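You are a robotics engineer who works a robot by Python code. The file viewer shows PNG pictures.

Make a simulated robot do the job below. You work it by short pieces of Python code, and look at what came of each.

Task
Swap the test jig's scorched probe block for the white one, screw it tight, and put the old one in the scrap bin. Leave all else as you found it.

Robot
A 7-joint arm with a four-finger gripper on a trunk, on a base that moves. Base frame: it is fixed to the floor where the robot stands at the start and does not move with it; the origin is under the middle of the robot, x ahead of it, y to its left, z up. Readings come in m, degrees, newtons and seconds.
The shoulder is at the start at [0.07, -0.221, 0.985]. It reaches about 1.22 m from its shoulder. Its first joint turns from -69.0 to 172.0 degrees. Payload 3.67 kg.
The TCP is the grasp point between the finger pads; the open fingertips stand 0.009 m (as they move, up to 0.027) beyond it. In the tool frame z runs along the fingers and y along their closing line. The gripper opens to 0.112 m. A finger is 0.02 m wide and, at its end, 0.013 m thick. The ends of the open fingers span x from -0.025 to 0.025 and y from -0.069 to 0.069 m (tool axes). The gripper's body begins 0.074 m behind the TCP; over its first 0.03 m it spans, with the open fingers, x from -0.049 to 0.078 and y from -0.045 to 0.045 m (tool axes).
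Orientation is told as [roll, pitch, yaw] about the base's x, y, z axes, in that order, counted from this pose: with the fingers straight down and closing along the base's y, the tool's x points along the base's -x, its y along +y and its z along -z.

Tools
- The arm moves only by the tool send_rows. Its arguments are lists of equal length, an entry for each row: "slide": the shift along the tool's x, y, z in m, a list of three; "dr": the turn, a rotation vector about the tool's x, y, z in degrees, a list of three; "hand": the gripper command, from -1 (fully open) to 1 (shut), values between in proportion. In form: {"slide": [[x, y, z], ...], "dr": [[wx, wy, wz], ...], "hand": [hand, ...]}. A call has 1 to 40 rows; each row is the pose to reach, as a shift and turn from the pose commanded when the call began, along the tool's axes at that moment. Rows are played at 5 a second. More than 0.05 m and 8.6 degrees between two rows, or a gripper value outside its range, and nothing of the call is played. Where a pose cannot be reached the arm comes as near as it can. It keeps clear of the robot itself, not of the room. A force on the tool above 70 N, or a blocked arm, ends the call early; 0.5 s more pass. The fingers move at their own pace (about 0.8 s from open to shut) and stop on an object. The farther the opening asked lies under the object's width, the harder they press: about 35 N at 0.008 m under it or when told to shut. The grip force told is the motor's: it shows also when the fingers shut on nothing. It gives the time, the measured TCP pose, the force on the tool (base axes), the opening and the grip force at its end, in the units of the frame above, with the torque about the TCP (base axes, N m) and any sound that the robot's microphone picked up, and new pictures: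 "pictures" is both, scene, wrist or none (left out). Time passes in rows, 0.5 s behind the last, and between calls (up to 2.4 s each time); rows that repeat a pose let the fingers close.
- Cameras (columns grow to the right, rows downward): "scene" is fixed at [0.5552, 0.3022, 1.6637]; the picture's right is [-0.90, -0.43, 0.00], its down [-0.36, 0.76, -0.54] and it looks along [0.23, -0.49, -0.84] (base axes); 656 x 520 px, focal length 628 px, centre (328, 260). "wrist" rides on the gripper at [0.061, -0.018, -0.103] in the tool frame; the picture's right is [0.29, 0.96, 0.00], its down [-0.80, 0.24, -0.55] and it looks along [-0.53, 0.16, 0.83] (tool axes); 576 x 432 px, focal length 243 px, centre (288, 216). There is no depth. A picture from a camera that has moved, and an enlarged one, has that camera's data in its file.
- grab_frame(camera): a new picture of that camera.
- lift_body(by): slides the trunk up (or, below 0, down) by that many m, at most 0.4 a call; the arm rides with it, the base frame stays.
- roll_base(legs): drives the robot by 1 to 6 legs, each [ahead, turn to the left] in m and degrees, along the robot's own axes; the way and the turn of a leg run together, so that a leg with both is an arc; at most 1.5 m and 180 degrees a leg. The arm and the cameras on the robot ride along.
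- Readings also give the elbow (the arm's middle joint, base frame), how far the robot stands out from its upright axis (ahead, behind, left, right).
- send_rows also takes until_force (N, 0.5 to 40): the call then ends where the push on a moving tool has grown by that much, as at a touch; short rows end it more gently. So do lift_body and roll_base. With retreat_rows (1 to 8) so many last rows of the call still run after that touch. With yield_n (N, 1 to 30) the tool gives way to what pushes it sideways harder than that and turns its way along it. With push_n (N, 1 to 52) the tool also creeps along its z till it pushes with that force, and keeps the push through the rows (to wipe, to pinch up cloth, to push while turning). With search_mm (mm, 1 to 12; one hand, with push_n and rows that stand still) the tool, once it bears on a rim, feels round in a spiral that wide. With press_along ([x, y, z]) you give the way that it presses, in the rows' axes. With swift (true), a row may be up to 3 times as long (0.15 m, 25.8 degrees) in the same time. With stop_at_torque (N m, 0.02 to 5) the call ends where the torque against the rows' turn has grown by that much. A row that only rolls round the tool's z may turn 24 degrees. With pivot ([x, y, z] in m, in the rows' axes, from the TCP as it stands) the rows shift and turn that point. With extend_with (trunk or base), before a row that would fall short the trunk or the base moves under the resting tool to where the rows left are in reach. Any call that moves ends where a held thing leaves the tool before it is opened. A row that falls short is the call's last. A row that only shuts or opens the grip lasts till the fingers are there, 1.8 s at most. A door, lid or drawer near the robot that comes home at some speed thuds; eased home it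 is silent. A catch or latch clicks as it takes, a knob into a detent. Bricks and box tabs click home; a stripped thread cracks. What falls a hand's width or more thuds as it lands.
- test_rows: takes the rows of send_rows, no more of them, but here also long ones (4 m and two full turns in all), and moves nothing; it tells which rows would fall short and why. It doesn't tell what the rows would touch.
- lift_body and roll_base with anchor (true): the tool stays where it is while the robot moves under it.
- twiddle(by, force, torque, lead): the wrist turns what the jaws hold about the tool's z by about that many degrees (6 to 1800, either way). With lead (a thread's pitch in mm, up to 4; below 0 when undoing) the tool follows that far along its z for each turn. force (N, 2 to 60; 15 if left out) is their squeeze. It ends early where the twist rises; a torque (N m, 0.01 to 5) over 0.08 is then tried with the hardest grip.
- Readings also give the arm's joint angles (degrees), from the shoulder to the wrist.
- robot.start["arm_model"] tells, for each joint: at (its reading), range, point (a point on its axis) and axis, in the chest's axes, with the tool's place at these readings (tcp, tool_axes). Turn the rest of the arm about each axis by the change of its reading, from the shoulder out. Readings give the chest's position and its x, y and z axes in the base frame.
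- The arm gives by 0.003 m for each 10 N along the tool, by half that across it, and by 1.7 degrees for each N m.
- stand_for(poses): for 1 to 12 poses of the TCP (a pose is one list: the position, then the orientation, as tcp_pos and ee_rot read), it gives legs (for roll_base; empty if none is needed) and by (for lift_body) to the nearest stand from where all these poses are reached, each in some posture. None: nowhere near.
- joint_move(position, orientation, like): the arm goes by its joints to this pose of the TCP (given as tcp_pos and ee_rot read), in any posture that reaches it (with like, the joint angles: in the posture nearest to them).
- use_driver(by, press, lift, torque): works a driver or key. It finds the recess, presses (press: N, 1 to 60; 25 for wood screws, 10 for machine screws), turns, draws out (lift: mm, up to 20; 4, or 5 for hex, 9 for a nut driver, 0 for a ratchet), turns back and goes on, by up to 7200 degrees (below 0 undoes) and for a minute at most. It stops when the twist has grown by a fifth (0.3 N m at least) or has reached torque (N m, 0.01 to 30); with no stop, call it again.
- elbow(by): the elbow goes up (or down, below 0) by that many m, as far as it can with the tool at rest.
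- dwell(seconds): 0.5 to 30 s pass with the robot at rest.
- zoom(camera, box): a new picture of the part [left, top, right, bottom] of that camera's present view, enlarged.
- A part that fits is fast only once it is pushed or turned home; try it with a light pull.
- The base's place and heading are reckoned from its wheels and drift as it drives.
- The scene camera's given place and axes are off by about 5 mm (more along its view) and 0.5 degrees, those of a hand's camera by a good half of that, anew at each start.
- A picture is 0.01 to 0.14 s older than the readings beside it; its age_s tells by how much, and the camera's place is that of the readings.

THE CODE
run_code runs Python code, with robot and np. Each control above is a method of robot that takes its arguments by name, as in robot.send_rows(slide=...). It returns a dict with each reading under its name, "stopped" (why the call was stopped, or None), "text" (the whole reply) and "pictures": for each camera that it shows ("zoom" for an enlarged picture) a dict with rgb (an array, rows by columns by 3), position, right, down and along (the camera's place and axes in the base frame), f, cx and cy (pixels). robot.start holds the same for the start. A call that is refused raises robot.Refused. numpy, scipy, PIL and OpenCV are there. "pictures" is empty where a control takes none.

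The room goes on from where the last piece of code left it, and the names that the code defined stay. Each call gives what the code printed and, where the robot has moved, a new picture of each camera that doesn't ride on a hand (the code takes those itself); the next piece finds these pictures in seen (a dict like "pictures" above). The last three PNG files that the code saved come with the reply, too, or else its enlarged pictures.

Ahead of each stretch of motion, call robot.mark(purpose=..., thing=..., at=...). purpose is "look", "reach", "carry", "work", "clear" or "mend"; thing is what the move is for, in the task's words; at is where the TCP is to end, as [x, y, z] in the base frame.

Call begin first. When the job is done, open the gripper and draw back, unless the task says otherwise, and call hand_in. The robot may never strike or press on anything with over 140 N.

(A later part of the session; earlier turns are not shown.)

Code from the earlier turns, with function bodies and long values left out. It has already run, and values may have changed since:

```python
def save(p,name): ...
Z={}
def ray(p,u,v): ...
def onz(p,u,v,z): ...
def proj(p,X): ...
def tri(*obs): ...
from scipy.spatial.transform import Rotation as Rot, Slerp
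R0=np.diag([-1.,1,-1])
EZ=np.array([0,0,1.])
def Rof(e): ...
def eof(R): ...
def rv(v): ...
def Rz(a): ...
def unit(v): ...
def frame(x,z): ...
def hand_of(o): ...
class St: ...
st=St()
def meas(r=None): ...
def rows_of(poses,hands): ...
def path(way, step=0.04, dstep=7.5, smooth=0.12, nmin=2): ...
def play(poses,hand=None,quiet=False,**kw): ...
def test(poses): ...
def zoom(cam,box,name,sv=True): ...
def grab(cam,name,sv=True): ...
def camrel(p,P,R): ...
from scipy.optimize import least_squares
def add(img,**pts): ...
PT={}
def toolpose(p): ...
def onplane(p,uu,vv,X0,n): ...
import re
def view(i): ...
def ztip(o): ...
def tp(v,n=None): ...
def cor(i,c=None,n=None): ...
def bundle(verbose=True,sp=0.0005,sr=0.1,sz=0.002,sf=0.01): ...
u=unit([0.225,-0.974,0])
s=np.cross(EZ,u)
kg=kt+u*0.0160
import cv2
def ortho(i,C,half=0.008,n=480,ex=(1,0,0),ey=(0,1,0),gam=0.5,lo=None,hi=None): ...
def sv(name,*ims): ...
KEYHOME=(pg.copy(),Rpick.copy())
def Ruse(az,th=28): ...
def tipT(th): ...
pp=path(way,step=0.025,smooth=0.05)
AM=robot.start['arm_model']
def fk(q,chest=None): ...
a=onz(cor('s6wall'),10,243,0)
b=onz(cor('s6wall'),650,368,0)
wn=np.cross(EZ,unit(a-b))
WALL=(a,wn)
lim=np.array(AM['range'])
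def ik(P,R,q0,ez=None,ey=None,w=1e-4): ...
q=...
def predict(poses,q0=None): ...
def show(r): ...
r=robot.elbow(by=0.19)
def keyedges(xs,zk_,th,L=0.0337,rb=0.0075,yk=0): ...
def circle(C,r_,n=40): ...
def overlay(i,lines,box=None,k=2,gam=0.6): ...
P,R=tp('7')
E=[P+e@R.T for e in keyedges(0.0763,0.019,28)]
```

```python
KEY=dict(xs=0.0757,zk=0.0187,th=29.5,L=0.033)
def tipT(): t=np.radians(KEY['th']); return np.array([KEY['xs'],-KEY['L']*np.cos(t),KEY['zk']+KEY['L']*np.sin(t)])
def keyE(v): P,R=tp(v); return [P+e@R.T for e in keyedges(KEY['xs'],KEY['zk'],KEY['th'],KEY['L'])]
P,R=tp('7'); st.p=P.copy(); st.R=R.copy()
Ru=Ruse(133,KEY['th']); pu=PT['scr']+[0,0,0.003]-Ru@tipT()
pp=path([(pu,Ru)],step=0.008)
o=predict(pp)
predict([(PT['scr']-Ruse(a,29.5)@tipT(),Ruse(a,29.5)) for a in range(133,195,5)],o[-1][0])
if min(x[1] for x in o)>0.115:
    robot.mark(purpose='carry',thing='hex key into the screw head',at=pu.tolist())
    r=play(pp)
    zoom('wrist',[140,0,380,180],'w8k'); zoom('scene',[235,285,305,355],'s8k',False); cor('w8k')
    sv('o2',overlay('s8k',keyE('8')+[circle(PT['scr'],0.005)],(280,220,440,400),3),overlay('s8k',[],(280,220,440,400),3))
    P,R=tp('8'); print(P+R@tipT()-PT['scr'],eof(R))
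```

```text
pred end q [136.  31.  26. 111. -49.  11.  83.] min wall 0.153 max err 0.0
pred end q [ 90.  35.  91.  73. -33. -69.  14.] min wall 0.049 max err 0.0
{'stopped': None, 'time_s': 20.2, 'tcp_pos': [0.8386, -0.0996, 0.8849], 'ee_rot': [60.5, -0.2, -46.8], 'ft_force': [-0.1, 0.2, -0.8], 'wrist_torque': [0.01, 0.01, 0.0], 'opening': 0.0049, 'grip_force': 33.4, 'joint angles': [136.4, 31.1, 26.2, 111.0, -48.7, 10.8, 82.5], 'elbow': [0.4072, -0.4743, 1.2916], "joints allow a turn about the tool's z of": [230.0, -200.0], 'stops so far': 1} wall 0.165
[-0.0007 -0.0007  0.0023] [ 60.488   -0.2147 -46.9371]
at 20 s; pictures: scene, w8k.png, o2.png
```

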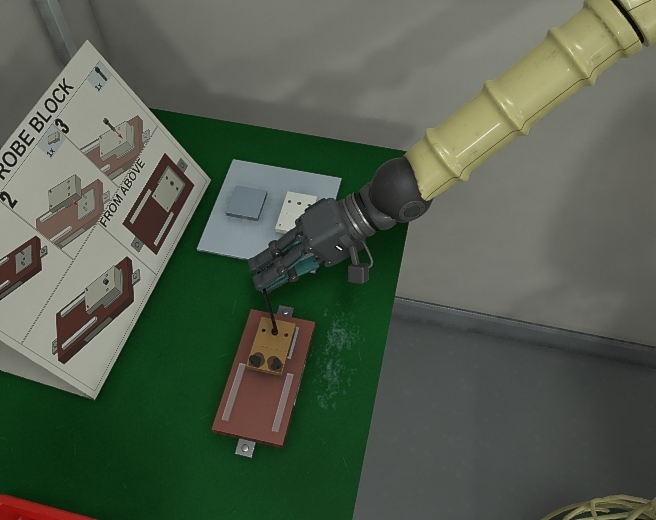

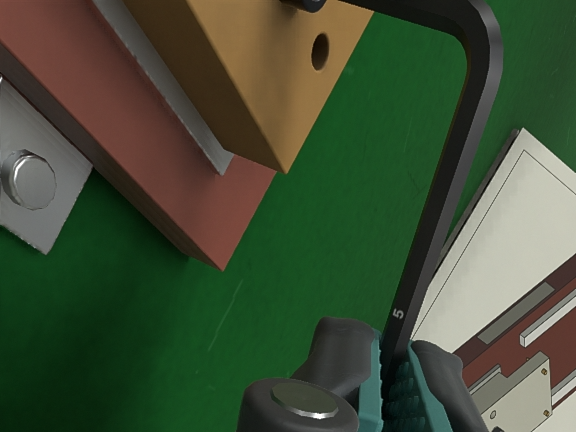

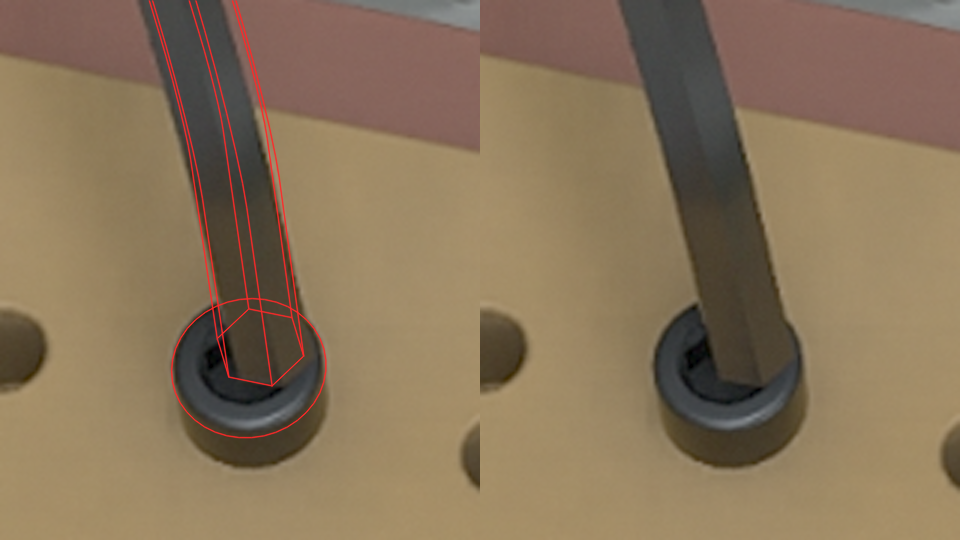

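```python
KEY['th']=27.5
def keypose(az,h,off=(0,0,0)):
    R=Ruse(az,KEY['th']); return PT['scr']+[0,0,h]+np.array(off)-R@tipT(),R
q=np.array(st.last['joint angles'])
for ez in (1.29,1.33,1.36,1.38):
    q,e=ik(st.p,st.R,q,ez=ez); print(ez,q.round(0))
    o=predict([keypose(a,0) for a in range(133,205,5)],q); print(np.array([x[1] for x in o]).round(3))
```

```text
1.29 [136.  31.  26. 111. -48.  11.  82.]
pred end q [ 87.  30.  95.  65. -32. -80.   8.] min wall 0.044 max err 0.0
[0.159 0.107 0.06  0.045 0.044 0.048 0.054 0.063 0.073 0.085 0.098 0.112
 0.128 0.144 0.162]
1.33 [140.  24.  19. 111. -62.  18. 102.]
pred end q [ 120.    9.   18.   65. -141.   83.  148.] min wall 0.168 max err 0.0
[0.221 0.173 0.168 0.196 0.216 0.231 0.242 0.252 0.261 0.27  0.278 0.287
 0.296 0.305 0.315]
1.36 [142.  15.  11. 111. -67.  26. 113.]
pred end q [ 121.    5.   11.   65. -135.   85.  145.] min wall 0.253 max err 0.0
[0.283 0.258 0.253 0.261 0.272 0.281 0.289 0.296 0.302 0.309 0.315 0.322
 0.329 0.336 0.344]
1.38 [143.   5.   3. 111. -67.  37. 121.]
pred end q [ 121.    1.    4.   65. -127.   89.  142.] min wall 0.34 max err 0.0
[0.364 0.348 0.341 0.34  0.341 0.344 0.347 0.35  0.353 0.356 0.36  0.364
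 0.368 0.373 0.379]
at 20 s; pictures: none, as the robot has not moved
```

```python
robot.mark(purpose='mend',thing='elbow away from the wall',at=st.p.tolist())
r=robot.elbow(by=0.08); st.last=r; show(r)
NV=[8]
def lookkey(name='o2'):
    NV[0]+=1; v=str(NV[0])
    zoom('wrist',[140,0,380,180],'w%sk'%v); zoom('scene',[235,285,305,355],'s%sk'%v,False); cor('w%sk'%v)
    E=[st.p+e@st.R.T for e in keyedges(KEY['xs'],KEY['zk'],KEY['th'],KEY['L'])]
    sv(name,overlay('s%sk'%v,E+[circle(PT['scr'],0.005)],(280,220,440,400),3),overlay('s%sk'%v,[],(280,220,440,400),3))
    P,R=tp(v); print('view',v,'tip by cam',P+R@tipT()-PT['scr'],eof(R),'cmd',st.p+st.R@tipT()-PT['scr'])
lookkey()
```

```text
{'stopped': None, 'time_s': 21.9, 'tcp_pos': [0.8379, -0.1013, 0.886], 'ee_rot': [60.6, -0.1, -47.2], 'ft_force': [0.1, 0.8, 0.1], 'wrist_torque': [0.05, -0.02, -0.01], 'opening': 0.0049, 'grip_force': 33.8, 'joint angles': [142.9, 11.6, 8.0, 111.1, -66.3, 30.1, 115.6], 'elbow': [0.4069, -0.3207, 1.3696], 'stops so far': 1} wall 0.315
view 9 tip by cam [-0.0008 -0.0014  0.002 ] [ 60.5059  -0.1295 -47.2149] cmd [-0.0008 -0.0008  0.003 ]
at 22 s; pictures: scene, w9k.png, o2.png
```

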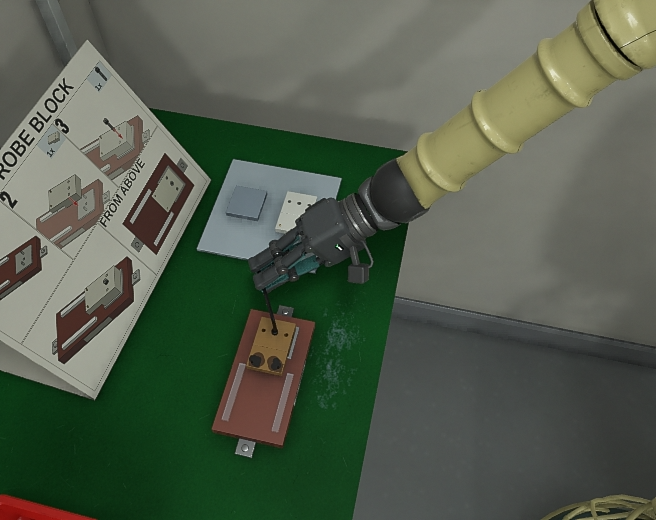

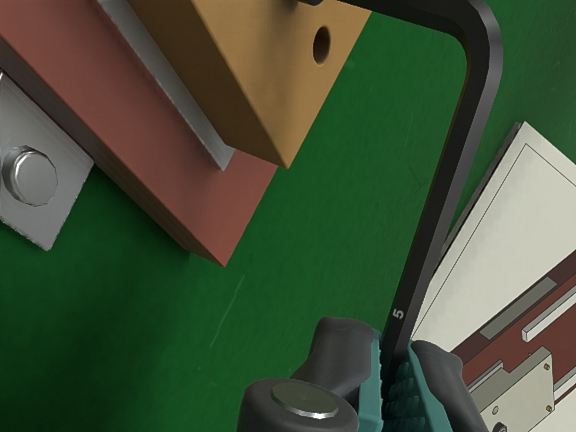

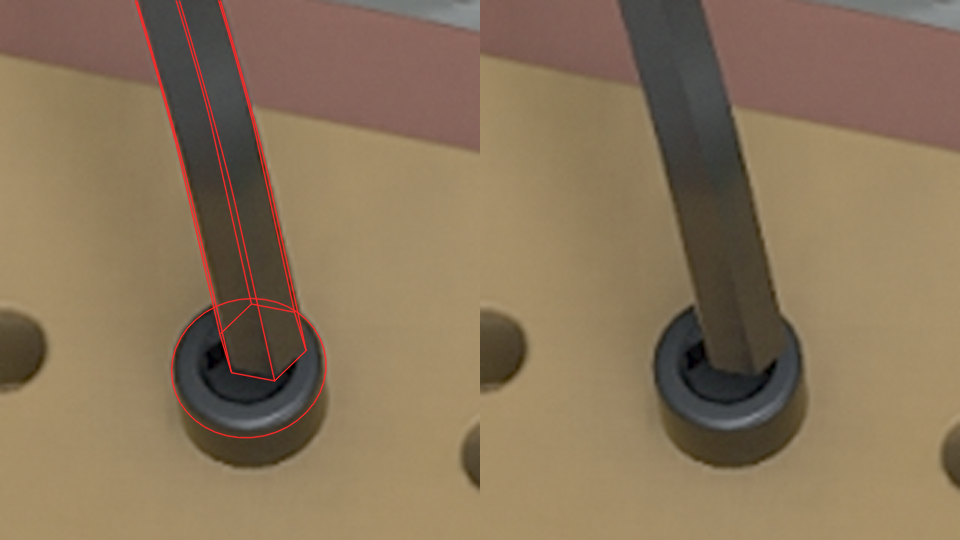

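```python
off=np.array([-0.0002,0.0003,0])
robot.mark(purpose='carry',thing='hex key into the screw head',at=keypose(133,-0.003,off)[0].tolist())
pp=[keypose(133,h,off) for h in (0.002,0.001,0,-0.001,-0.002,-0.003,-0.004,-0.005)]
r=play(pp,until_force=4)
lookkey()
```

```text
STOPPED stopped in row 8: the force on the tool changed by as much as was asked; the commanded pose now lies on the row's line, as far along as the tool got
{'stopped': "stopped in row 8: the force on the tool changed by as much as was asked; the commanded pose now lies on the row's line, as far along as the tool got", 'time_s': 23.9, 'tcp_pos': [0.8389, -0.0997, 0.8799], 'ee_rot': [62.4, 0.0, -47.3], 'ft_force': [1.5, -3.1, 1.4], 'wrist_torque': [0.03, 0.01, -0.03], 'opening': 0.0049, 'grip_force': 33.5, 'joint angles': [141.9, 11.9, 7.9, 111.5, -63.9, 32.5, 112.8], 'elbow': [0.4136, -0.3242, 1.364], "joints allow a turn about the tool's z of": [230.0, -110.0], 'stops so far': 1, 'stopped in row 8': "the force on the tool changed by as much as was asked; the commanded pose now lies on the row's line, as far along as the tool got"} wall 0.31
view 10 tip by cam [-0.0002  0.0004 -0.0029] [ 62.3184   0.1786 -47.2228] cmd [ 0.0007  0.0002 -0.0034]
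at 24 s; pictures: scene, w10k.png, o2.png
```

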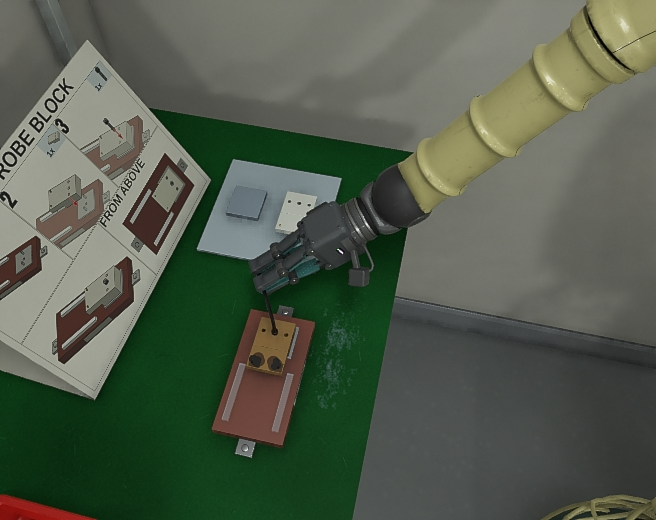

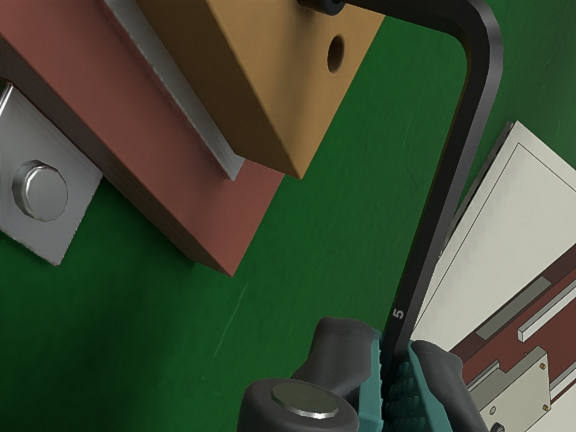

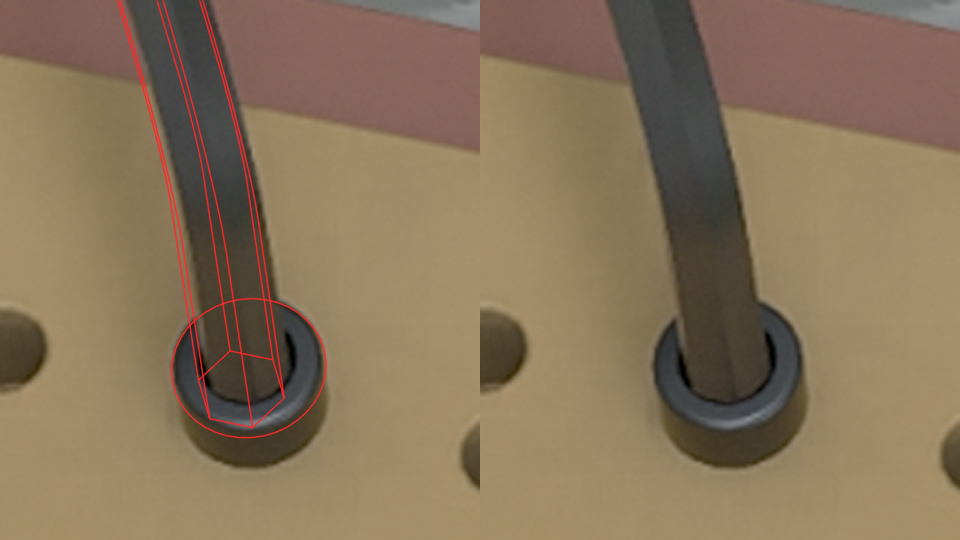

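```python
st.p,st.R=keypose(133,-0.0032,off)
off=np.array([0,-0.0001,0])
def tq(r,C=None):
    C=PT['scr'] if C is None else C
    F=np.array(r.get('mean force',r['ft_force'])); T=np.array(r['wrist_torque'])+np.cross(np.array(r['tcp_pos'])-C,F); P,R=meas(r)
    print('F',F,'Ftool',R.T@F,'T about screw',T,'az',round(np.degrees(np.arctan2(R[1,0],R[0,0]))%360,1)); return T
robot.mark(purpose='work',thing='loosen the screw with the hex key',at=keypose(175,-0.004,off)[0].tolist())
pp=[keypose(a,-0.004,off) for a in np.arange(135,149.1,2)]
predict(pp)
r=play(pp); tq(r); lookkey()
```

```text
pred end q [138.  13.   8. 102. -94.  39. 131.] min wall 0.286 max err 0.0
{'stopped': None, 'time_s': 26.0, 'tcp_pos': [0.8548, -0.0885, 0.88], 'ee_rot': [62.2, 0.2, -31.1], 'ft_force': [1.6, -3.3, 2.3], 'wrist_torque': [0.02, 0.02, -0.05], 'opening': 0.0049, 'grip_force': 33.4, 'joint angles': [137.9, 13.5, 8.3, 102.3, -94.7, 38.9, 131.9], 'elbow': [0.4407, -0.3374, 1.3341], "joints allow a turn about the tool's z of": [40.0, -350.0], 'stops so far': 1} wall 0.291
F [ 1.6 -3.3  2.3] Ftool [-3.0665  1.1116 -2.8462] T about screw [ 0.0189 -0.0471 -0.1454] az 148.9
view 11 tip by cam [-0.0003 -0.001  -0.003 ] [ 62.3298   0.1222 -31.1658] cmd [ 0.     -0.0001 -0.004 ]
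at 26 s; pictures: scene, w11k.png, o2.png
```

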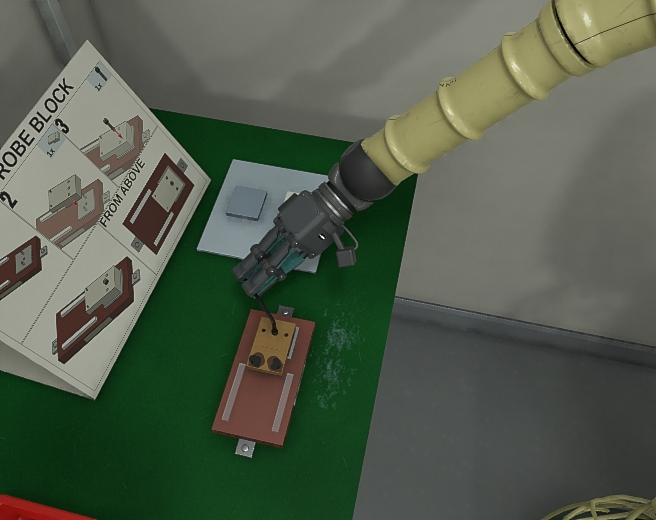

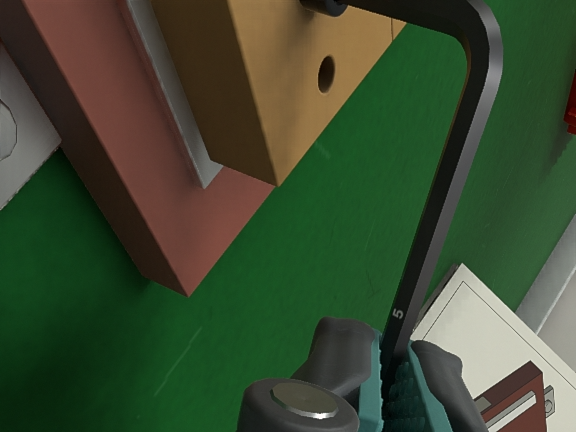

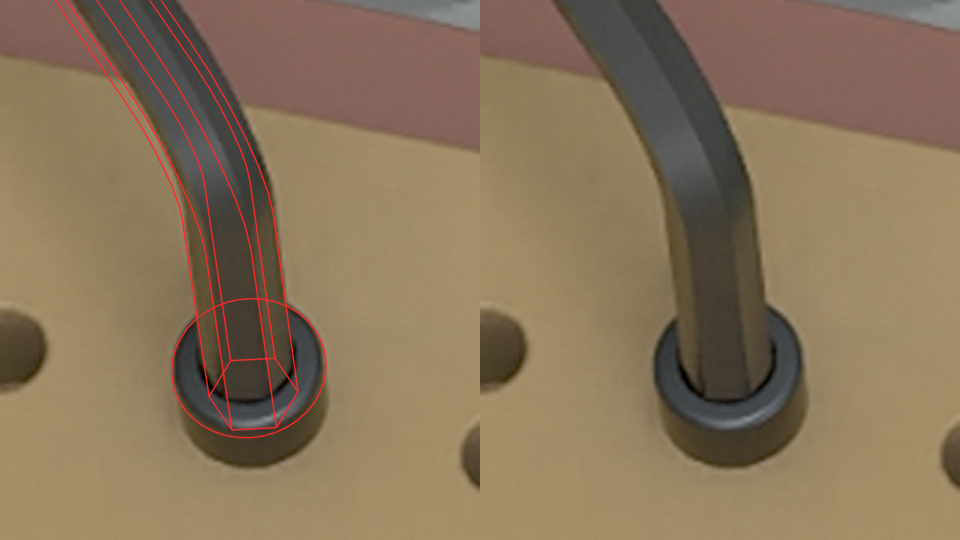

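```python
off=np.array([0.0002,-0.0003,0])
pp=[keypose(a,-0.004,off) for a in np.arange(151,157.1,2)]
r=play(pp); tq(r); lookkey()
```

```text
{'stopped': None, 'time_s': 27.2, 'tcp_pos': [0.8622, -0.0793, 0.8799], 'ee_rot': [62.5, 0.3, -23.0], 'ft_force': [-0.8, -1.0, 2.2], 'wrist_torque': [-0.01, 0.11, 0.04], 'opening': 0.0049, 'grip_force': 33.3, 'joint angles': [135.6, 12.2, 7.5, 97.2, -104.0, 46.1, 137.3], 'elbow': [0.4529, -0.3266, 1.3229], "joints allow a turn about the tool's z of": [30.0, -340.0], 'stops so far': 1} wall 0.299
F [-0.8 -1.   2.2] Ftool [ 0.3572  1.3804 -2.1088] T about screw [-0.0736 -0.0597 -0.0602] az 157.0
view 12 tip by cam [-0.0006 -0.0014 -0.0028] [ 62.5488   0.2064 -22.9673] cmd [ 0.0002 -0.0003 -0.004 ]
at 27 s; pictures: scene, w12k.png, o2.png
```

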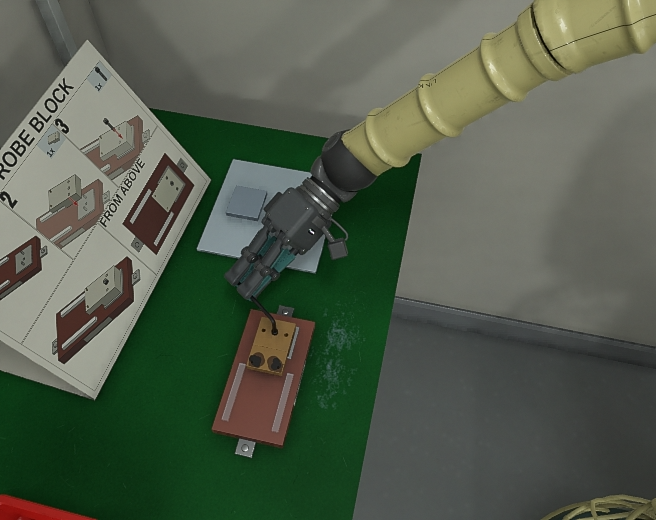

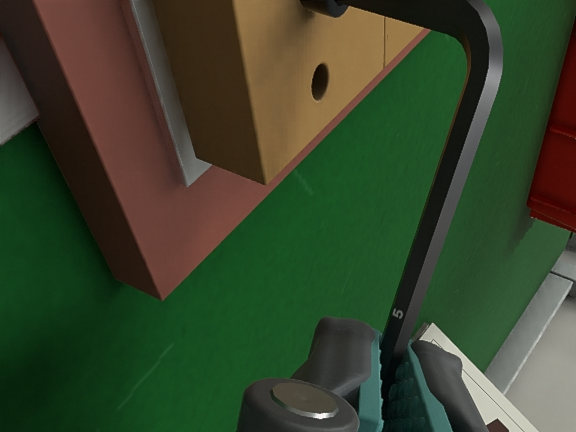

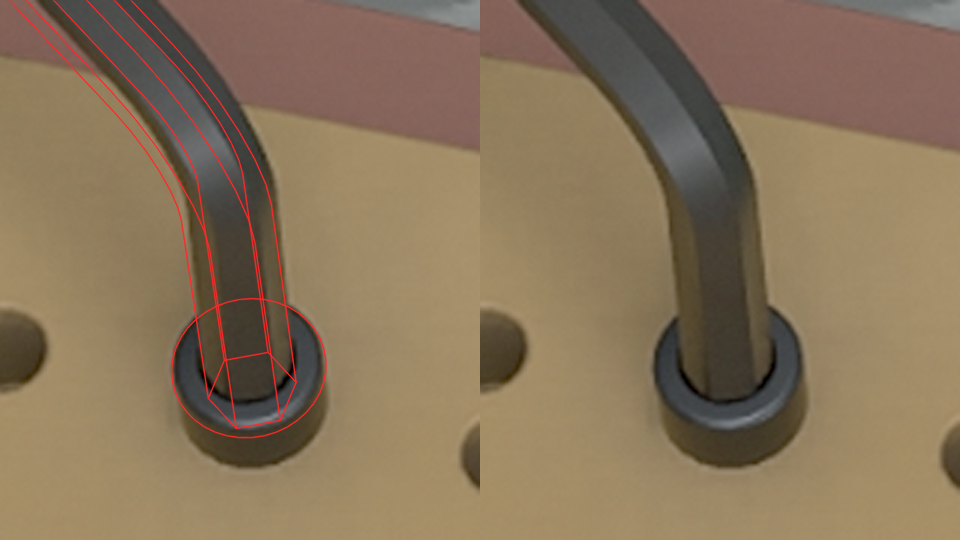

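```python
pp=[keypose(a,-0.004,off) for a in np.arange(161,181.1,4)]
predict(pp)
r=play(pp); tq(r); lookkey(); grab('wrist','w13')
```

```text
pred end q [ 128.    8.    7.   81. -121.   67.  143.] min wall 0.305 max err 0.0
{'stopped': None, 'time_s': 28.7, 'tcp_pos': [0.8748, -0.0494, 0.8801], 'ee_rot': [62.4, 0.4, 1.4], 'ft_force': [2.5, -1.7, 1.7], 'wrist_torque': [-0.06, 0.04, 0.07], 'opening': 0.0049, 'grip_force': 32.8, 'joint angles': [128.0, 7.8, 7.1, 80.5, -121.9, 67.9, 144.1], 'elbow': [0.4982, -0.2877, 1.2749], "joints allow a turn about the tool's z of": [30.0, -340.0], 'stops so far': 1} wall 0.327
F [ 2.5 -1.7  1.7] Ftool [-2.4458  0.706  -2.3558] T about screw [-0.0225  0.0072 -0.018 ] az 181.4
view 13 tip by cam [ 0.0011 -0.0015 -0.0024] [62.4623  0.363   1.3677] cmd [ 0.0002 -0.0003 -0.004 ]
at 29 s; pictures: scene, w13k.png, o2.png, w13.png
```

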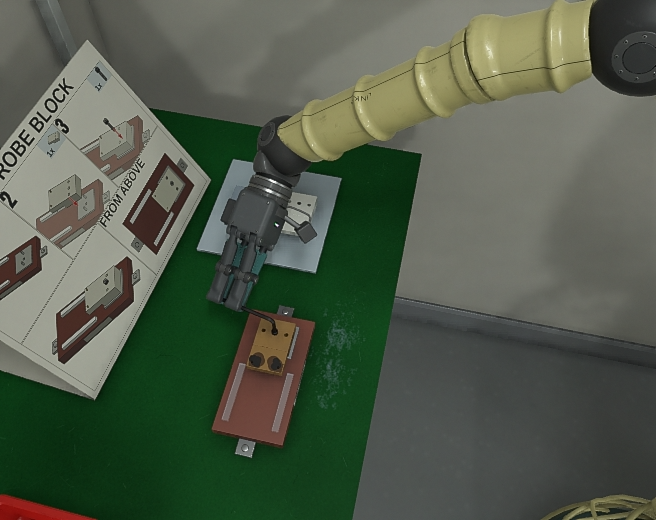

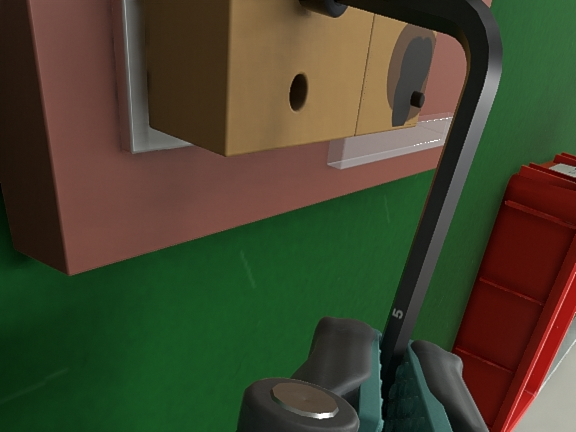

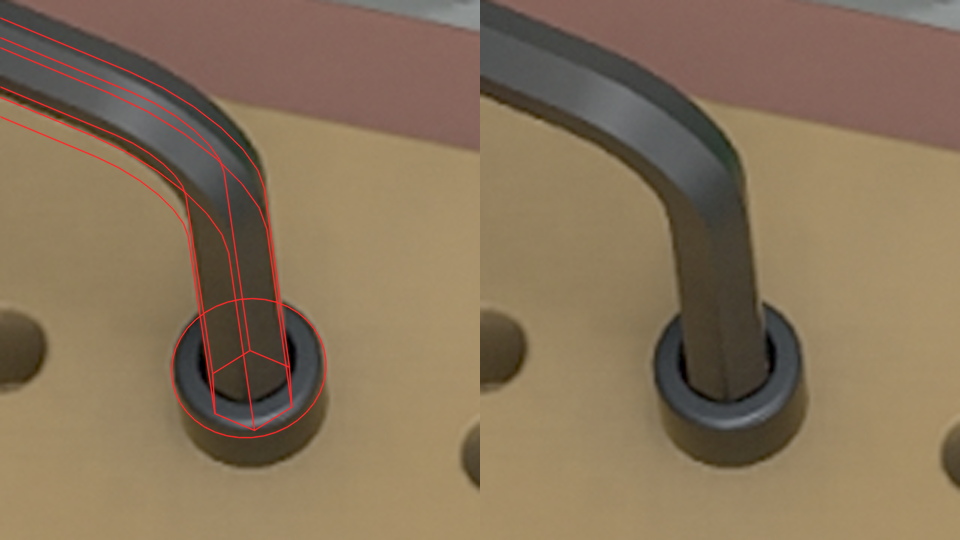

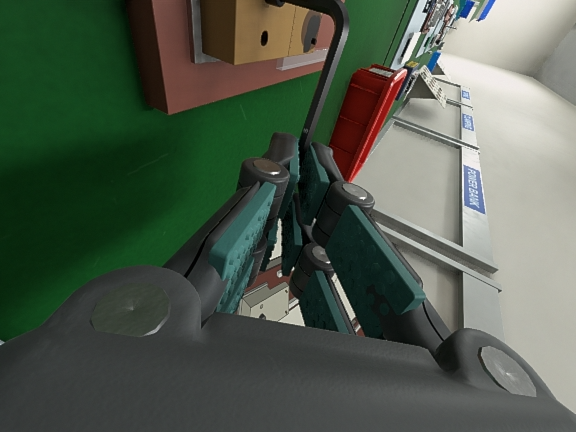

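```python
zoom('wrist',[340,35,440,110],'w13lab'); zoom('wrist',[290,50,470,185],'w13bin',False)
robot.mark(purpose='carry',thing='hex key back to its pad',at=KEYHOME[0].tolist())
r=play([keypose(180,h,off) for h in (-0.001,0.004,0.012,0.02)]); tq(r); lookkey()
zoom('scene',[260,318,290,346],'s14screw',False)
sv('hex',ortho('s0screw',PT['scr'],lo=5,hi=70,gam=.8),ortho('s14screw',PT['scr'],lo=5,hi=70,gam=.8))
save(Z['w13lab'],'lab.png')
```

```text
{'stopped': None, 'time_s': 29.9, 'tcp_pos': [0.8764, -0.0506, 0.9024], 'ee_rot': [62.6, 0.0, -0.2], 'ft_force': [-0.3, 0.0, 0.3], 'wrist_torque': [-0.01, 0.04, 0.03], 'opening': 0.0049, 'grip_force': 32.8, 'joint angles': [130.1, 7.7, 6.6, 81.6, -120.7, 67.4, 144.9], 'elbow': [0.4873, -0.2887, 1.2881], "joints allow a turn about the tool's z of": [30.0, -340.0], 'stops so far': 1} wall 0.328
F [-0.3  0.   0.3] Ftool [ 0.3     0.2659 -0.139 ] T about screw [-0.0153 -0.0014  0.0247] az 179.8
view 14 tip by cam [ 0.0027 -0.0006  0.0199] [62.6211 -0.1185 -0.1929] cmd [ 0.0002 -0.0003  0.02  ]
at 30 s; pictures: scene, o2.png, hex.png, lab.png
```

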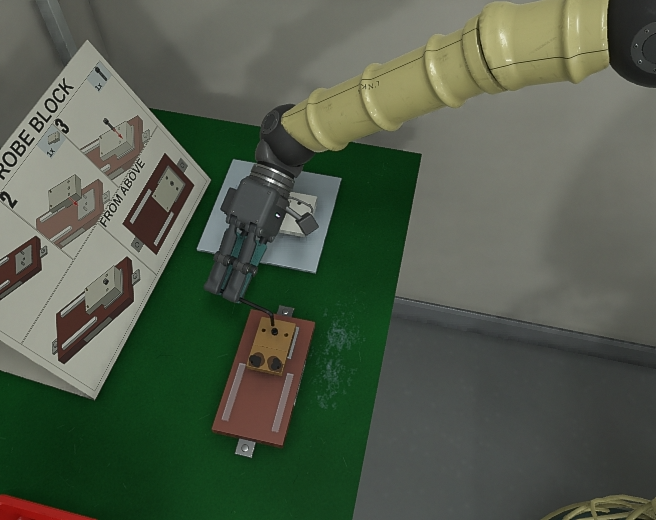

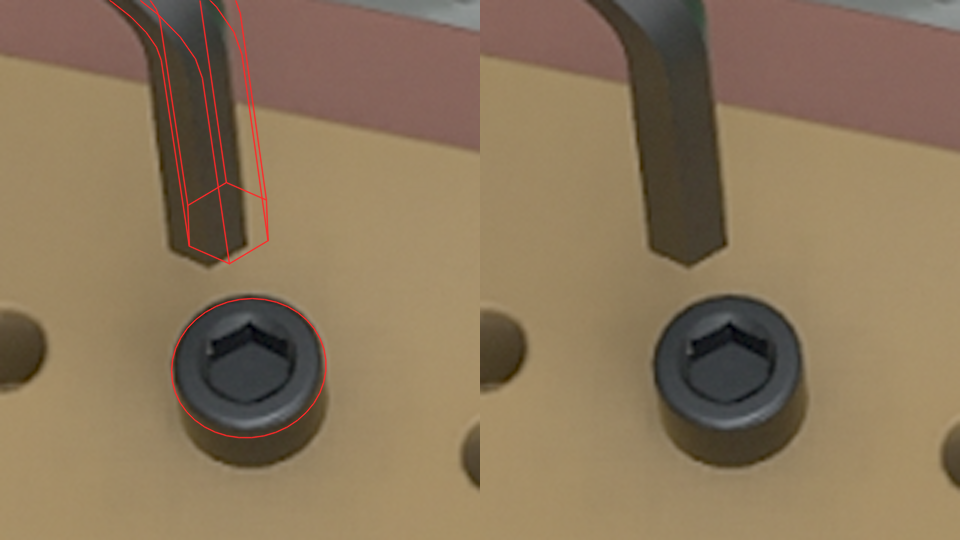

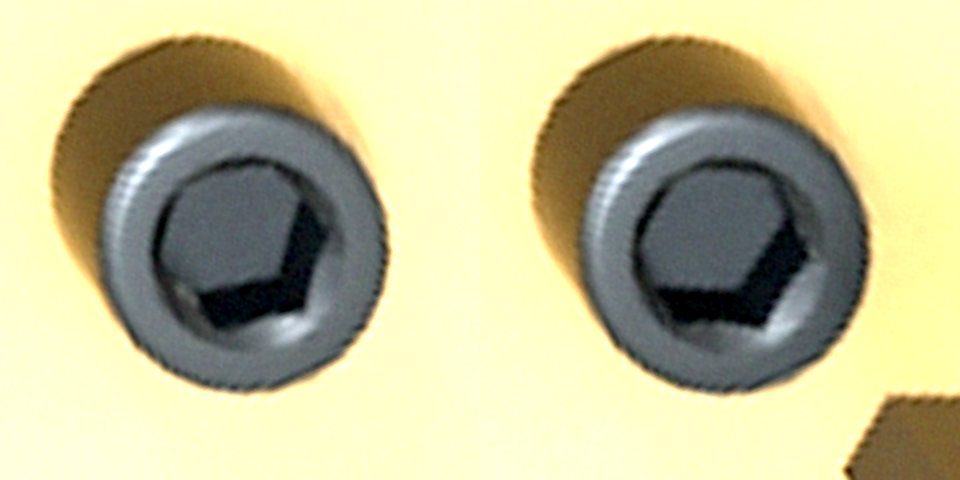

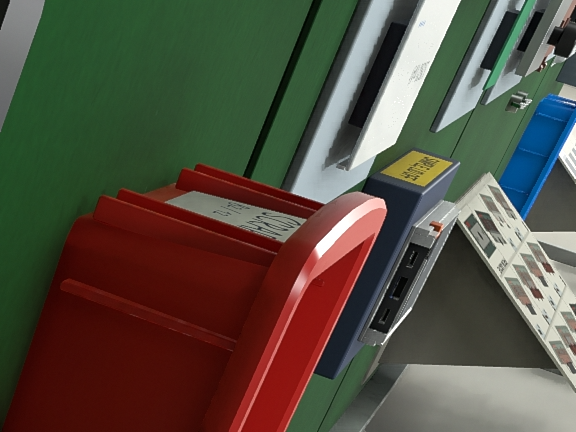

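```python
zoom('wrist',[290,45,470,180],'w14bin')
t=np.radians(KEY['th']); Rpl=frame(u,np.sin(t)*s-np.cos(t)*EZ)
kg2=kg-u*0.007; ppl=kg2-Rpl[:,2]*KEY['zk']
sl=Slerp([0,1],Rot.from_matrix([st.R,Rpl]))
hv=ppl+[0,0,0.012]
way=[(st.p*0.85+hv*0.15+[0,0,0.05],sl(0.15).as_matrix()),(st.p*0.3+hv*0.7+[0,0,0.07],sl(0.7).as_matrix()),(hv+[0,0,0.03],Rpl),(hv,Rpl)]
pp=path(way,step=0.025,smooth=0.05)
o=predict(pp)
for (p,R),x in zip(pp,o): print(p+R@tipT(),x[0].round(0),round(x[1],3))
test(pp)
```

```text
pred end q [ 137.   -1.    1.   89. -164.   21.   65.] min wall 0.336 max err 0.0
[ 0.8019 -0.0413  0.8662] [ 131.    7.    6.   81. -123.   68.  144.] 0.336
[ 0.8076 -0.0559  0.8747] [ 132.    6.    5.   79. -126.   70.  142.] 0.344
[ 0.815  -0.0721  0.8825] [ 132.    5.    4.   77. -130.   71.  139.] 0.353
[ 0.8235 -0.0882  0.8831] [ 133.    4.    3.   75. -133.   72.  135.] 0.361
[ 0.833  -0.1042  0.8786] [ 133.    3.    3.   74. -136.   72.  131.] 0.368
[ 0.8433 -0.1198  0.8749] [ 133.    3.    2.   73. -140.   71.  127.] 0.375
[ 0.8545 -0.135   0.8724] [ 134.    2.    1.   73. -143.   70.  122.] 0.382
[ 0.8663 -0.1496  0.8709] [ 134.    1.    1.   73. -145.   69.  118.] 0.389
[ 0.8786 -0.1634  0.8706] [ 135.    0.    0.   73. -148.   67.  113.] 0.396
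[ 0.8913 -0.1765  0.8713] [ 135.   -0.    0.   73. -151.   64.  108.] 0.402
[ 0.9042 -0.1886  0.8732] [ 136.   -1.   -0.   74. -153.   61.  103.] 0.408
[ 0.9171 -0.1998  0.876 ] [ 137.   -1.   -0.   76. -155.   58.   99.] 0.414
[ 0.93   -0.2099  0.8769] [ 138.   -2.   -0.   77. -158.   54.   94.] 0.418
[ 0.9426 -0.219   0.8738] [ 138.   -2.   -0.   79. -160.   49.   89.] 0.42
[ 0.9548 -0.2269  0.8696] [ 139.   -2.    0.   82. -162.   43.   84.] 0.42
[ 0.9664 -0.2338  0.8661] [ 139.   -2.    1.   84. -164.   37.   79.] 0.419
[ 0.9774 -0.2395  0.8632] [ 139.   -2.    0.   86. -164.   31.   73.] 0.421
[ 0.987  -0.2428  0.8583] [ 139.   -2.    0.   88. -164.   25.   66.] 0.42
[ 0.9891 -0.2448  0.8424] [ 138.   -1.    0.   89. -164.   22.   65.] 0.416
[ 0.9891 -0.2448  0.8303] [ 137.   -1.    1.   89. -164.   21.   65.] 0.413
every row is in reach
at 30 s; pictures: scene, w14bin.png
```

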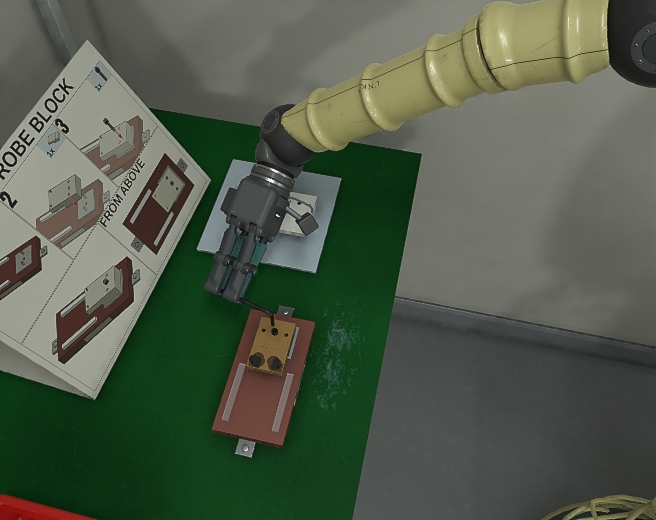

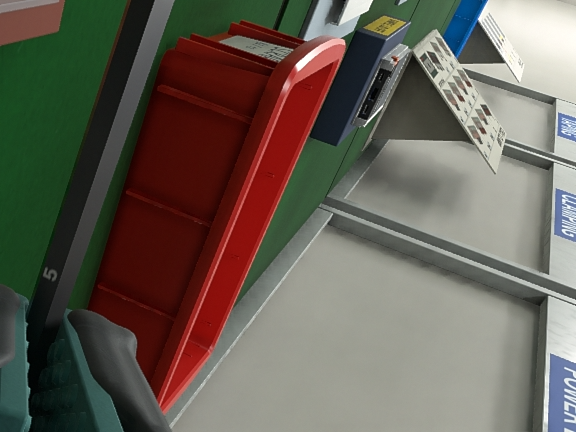

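```python
q0=np.array(st.last['joint angles'])
q1,e=ik(ppl+[0,0,0.06],Rpl,np.array([140,3,5,90,-3,-22,-100.])); print(q1,e)
for a in np.linspace(0,1,15):
    p,R,pts,_=fk(q0*(1-a)+q1*a); print(p,p+R@tipT(),(p+R@[0.1,-0.02,-0.1])[2].round(3),round((pts[3]-WALL[0])@WALL[1],3))
```

```text
[ 139.7793    3.7419    6.0899   88.2969   -2.586   -24.852  -100.2844] 3.7923574847285893e-07
[ 0.8757 -0.0506  0.9026] [ 0.8001 -0.0336  0.861 ] 0.931 0.33
[ 0.9103 -0.0467  0.9174] [ 0.8509 -0.0265  0.8557] 0.913 0.333
[ 0.943  -0.05    0.9314] [ 0.904  -0.0301  0.8551] 0.901 0.337
[ 0.9725 -0.0598  0.9435] [ 0.9546 -0.0454  0.8586] 0.895 0.34
[ 0.9976 -0.075   0.9529] [ 0.9984 -0.0714  0.865 ] 0.894 0.343
[ 1.0172 -0.0942  0.9587] [ 1.0323 -0.1055  0.8728] 0.899 0.347
[ 1.0308 -0.1156  0.9606] [ 1.0544 -0.1439  0.8808] 0.907 0.35
[ 1.0377 -0.1376  0.9587] [ 1.065  -0.1824  0.888 ] 0.919 0.353
[ 1.0381 -0.1583  0.953 ] [ 1.0657 -0.2172  0.8938] 0.933 0.357
[ 1.032  -0.1761  0.9444] [ 1.0589 -0.2455  0.8976] 0.948 0.36
[ 1.0201 -0.1893  0.9337] [ 1.0475 -0.2653  0.8989] 0.963 0.363
[ 1.003  -0.197   0.9221] [ 1.0338 -0.2756  0.8974] 0.976 0.367
[ 0.9818 -0.1982  0.9108] [ 1.0192 -0.2757  0.8929] 0.986 0.37
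[ 0.9575 -0.1926  0.9013] [ 1.0044 -0.2655  0.8861] 0.991 0.374
[ 0.9315 -0.1804  0.8949] [ 0.9891 -0.2448  0.8783] 0.993 0.377
at 30 s; pictures: none, as the robot has not moved
```

```python
robot.mark(purpose='carry',thing='hex key back to its pad',at=ppl.tolist())
r=play(pp)
zoom('wrist',[200,0,440,180],'w15k',False); zoom('scene',[205,170,295,255],'s15k'); cor('w15k')
P,R=tp('15'); print(P-st.p,eof(R),eof(st.R))
pad=[np.array([PT[k] for k in('pA','pB','pC','pD','pA')])]
sv('o1',overlay('w15k',keyE('15')+pad,k=1)); NV[0]=15
```

```text
{'stopped': None, 'time_s': 34.3, 'tcp_pos': [0.9312, -0.18, 0.8453], 'ee_rot': [-27.4, -0.2, 102.8], 'ft_force': [-0.4, -0.7, -0.2], 'wrist_torque': [-0.02, 0.02, 0.02], 'opening': 0.0049, 'grip_force': 33.4, 'joint angles': [136.4, -8.1, -6.9, 89.0, -141.7, 25.0, 48.6], 'elbow': [0.4528, -0.1524, 1.3319], "joints allow a turn about the tool's z of": [60.0, -230.0], 'stops so far': 1} wall 0.469
[ 0.0016  0.0001 -0.0008] [-27.2923  -0.2772 102.7065] [-27.5      0.     103.0075]
at 34 s; pictures: scene, s15k.png, o1.png
```

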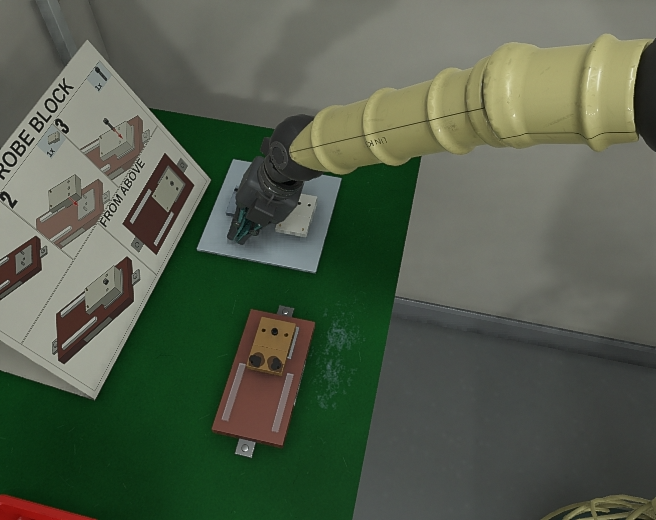

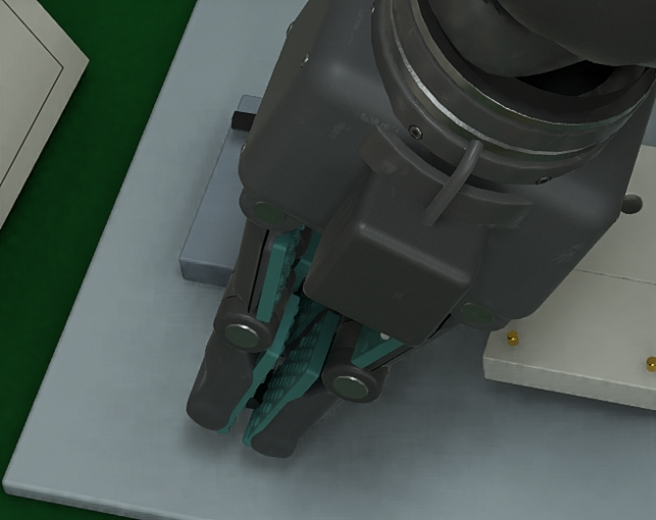

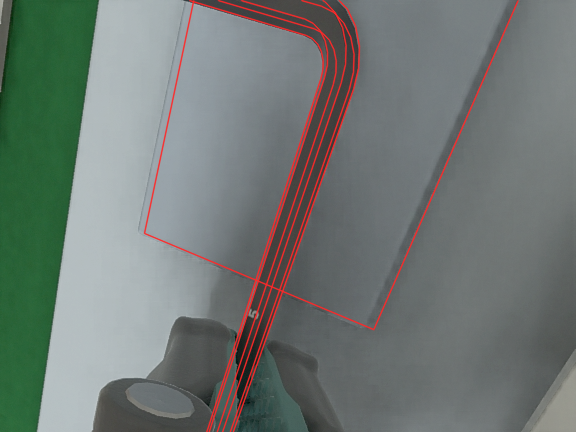

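```python
pp=[(ppl+[0,0,h],Rpl) for h in (0.008,0.004,0.002,0.001,0.0,-0.0005)]
r=play(pp,until_force=2.5)
zoom('wrist',[200,0,440,180],'w16k',False); zoom('scene',[205,170,295,255],'s16k',False)
```

```text
STOPPED stopped in row 6: the force on the tool changed by as much as was asked; the commanded pose now lies on the row's line, as far along as the tool got
{'stopped': "stopped in row 6: the force on the tool changed by as much as was asked; the commanded pose now lies on the row's line, as far along as the tool got", 'time_s': 36.2, 'tcp_pos': [0.931, -0.1808, 0.8353], 'ee_rot': [-27.7, 0.2, 102.7], 'ft_force': [-0.3, -0.4, 0.0], 'wrist_torque': [0.03, -0.02, 0.0], 'opening': 0.0049, 'grip_force': 33.0, 'joint angles': [135.8, -8.1, -6.7, 89.5, -141.2, 23.5, 47.8], 'elbow': [0.4534, -0.152, 1.3285], "joints allow a turn about the tool's z of": [60.0, -230.0], 'stops so far': 1, 'stopped in row 6': "the force on the tool changed by as much as was asked; the commanded pose now lies on the row's line, as far along as the tool got"} wall 0.469
at 36 s; pictures: scene, 113_zoom.png, 114_zoom.png
```

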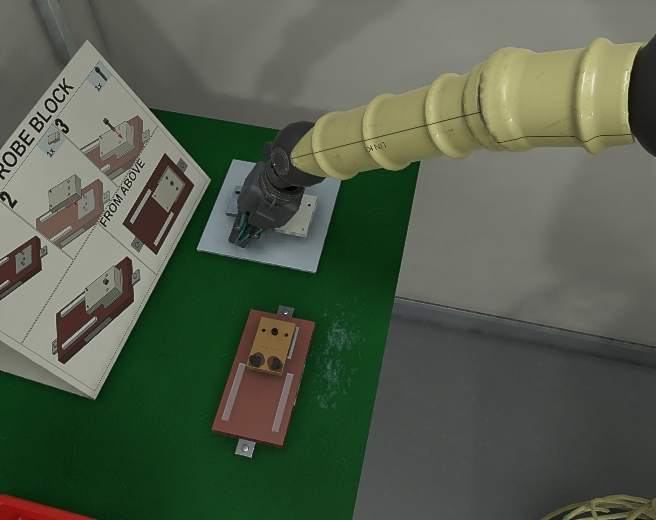

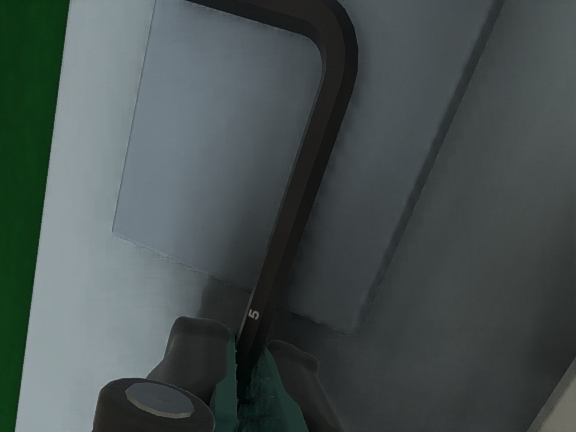

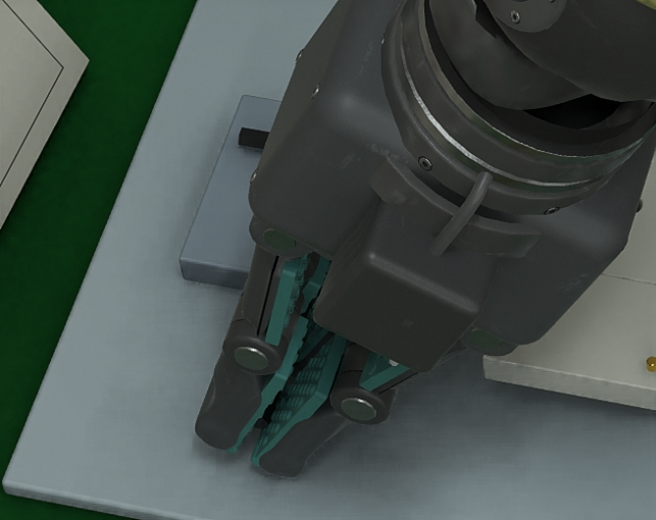

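```python
st.p,st.R=ppl+[0,0,0.0003],Rpl.copy()
def play(poses,hand=None,quiet=False,**kw):
    n=len(poses)
    hands=[st.h]*n if hand is None else (list(hand) if np.ndim(hand) else list(np.linspace(st.h,hand,n+1)[1:]))
    r=robot.send_rows(**rows_of(poses,hands),**kw); st.last=r; st.h=hands[-1]
    if r['stopped']:
        P,R=meas(r); print('STOPPED',r['stopped']); m=re.search(r'row (\d+)',r['stopped'])
        if m: st.h=hands[min(int(m.group(1)),n)-1]
        if m and "row's line" in r['stopped']:
            al=[(st.p,st.R)]+list(poses); k=int(m.group(1)); best=None
            for j in range(max(1,k-3),k+1):
                S_=Slerp([0,1],Rot.from_matrix([al[j-1][1],al[j][1]]))
                for t in np.linspace(0,1,21):
                    p=al[j-1][0]*(1-t)+al[j][0]*t; Rr=S_(t).as_matrix(); c=(np.linalg.norm(p-P)/.0007)**2+(np.degrees(Rot.from_matrix(Rr.T@R).magnitude())/.2)**2
                    if best is None or c<best[0]: best=(c,p,Rr)
            st.p,st.R=best[1:]
        else: st.p,st.R=P,R
    else: st.p,st.R=poses[-1]
    if not quiet: show(r)
    return r
def Rdown(yaw): return Rz(yaw)@R0
XO=0.013
def spose(yaw,ztcp,C=None): 
    C=SC if C is None else C
    R=Rdown(yaw); return np.array([C[0],C[1],ztcp])-R[:,0]*XO,R
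SC=PT['scr'].copy()
robot.mark(purpose='clear',thing='hex key',at=(st.p-Rpl[:,2]*0.03).tolist())
p1=st.p-Rpl[:,1]*0.001
r=play([(p1,Rpl),(p1,Rpl),(p1-Rpl[:,2]*0.004,Rpl),(p1-Rpl[:,2]*0.014,Rpl),(p1-Rpl[:,2]*0.03,Rpl)],hand=[hand_of(0.0105)]*5)
zoom('wrist',[200,0,440,180],'w17k')
pp=path([(st.p*0.8+spose(25,0.885)[0]*0.2+[0,0,0.04],Slerp([0,1],Rot.from_matrix([Rpl,Rdown(25)]))(0.2).as_matrix()),spose(25,0.905),spose(25,0.882)],step=0.03)
o=predict(pp); test(pp)
o2=predict([spose(a,0.863) for a in range(25,330,20)],o[-1][0]); print([(x[0][6].round(0),round(x[1],2)) for x in o2])
```

```text
{'stopped': None, 'time_s': 37.6, 'tcp_pos': [0.9188, -0.1842, 0.8632], 'ee_rot': [-27.6, -0.3, 102.7], 'ft_force': [0.6, -0.3, 0.1], 'wrist_torque': [0.03, 0.03, 0.0], 'opening': 0.0108, 'grip_force': 0.0, 'joint angles': [138.7, -8.3, -7.2, 91.2, -140.6, 25.3, 47.4], 'elbow': [0.4402, -0.1541, 1.35], "joints allow a turn about the tool's z of": [50.0, -230.0], 'stops so far': 1} wall 0.47
pred end q [ 142.  -23.   -4.   87. -155.   56.  152.] min wall 0.497 max err 0.0127
would fall short: row 5, 6, 7, 8, 9, 10, 11, 12, 13 (row 5: the arm would meet the robot's body; short by 0.018 m and 7.0 degrees; another posture of the arm reaches the last pose; with extend_with the robot looks for a place from which the rows are in reach)
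pred end q [ 141.  -17.    1.   89. -164.   52. -143.] min wall 0.562 max err 0.0003
[(np.float64(152.0), np.float64(0.61)), (np.float64(136.0), np.float64(0.59)), (np.float64(119.0), np.float64(0.57)), (np.float64(99.0), np.float64(0.57)), (np.float64(79.0), np.float64(0.57)), (np.float64(59.0), np.float64(0.57)), (np.float64(38.0), np.float64(0.57)), (np.float64(18.0), np.float64(0.57)), (np.float64(-2.0), np.float64(0.57)), (np.float64(-23.0), np.float64(0.57)), (np.float64(-43.0), np.float64(0.57)), (np.float64(-63.0), np.float64(0.56)), (np.float64(-83.0), np.float64(0.56)), (np.float64(-103.0), np.float64(0.56)), (np.float64(-123.0), np.float64(0.56)), (np.float64(-143.0), np.float64(0.56))]
at 38 s; pictures: scene, w17k.png
```

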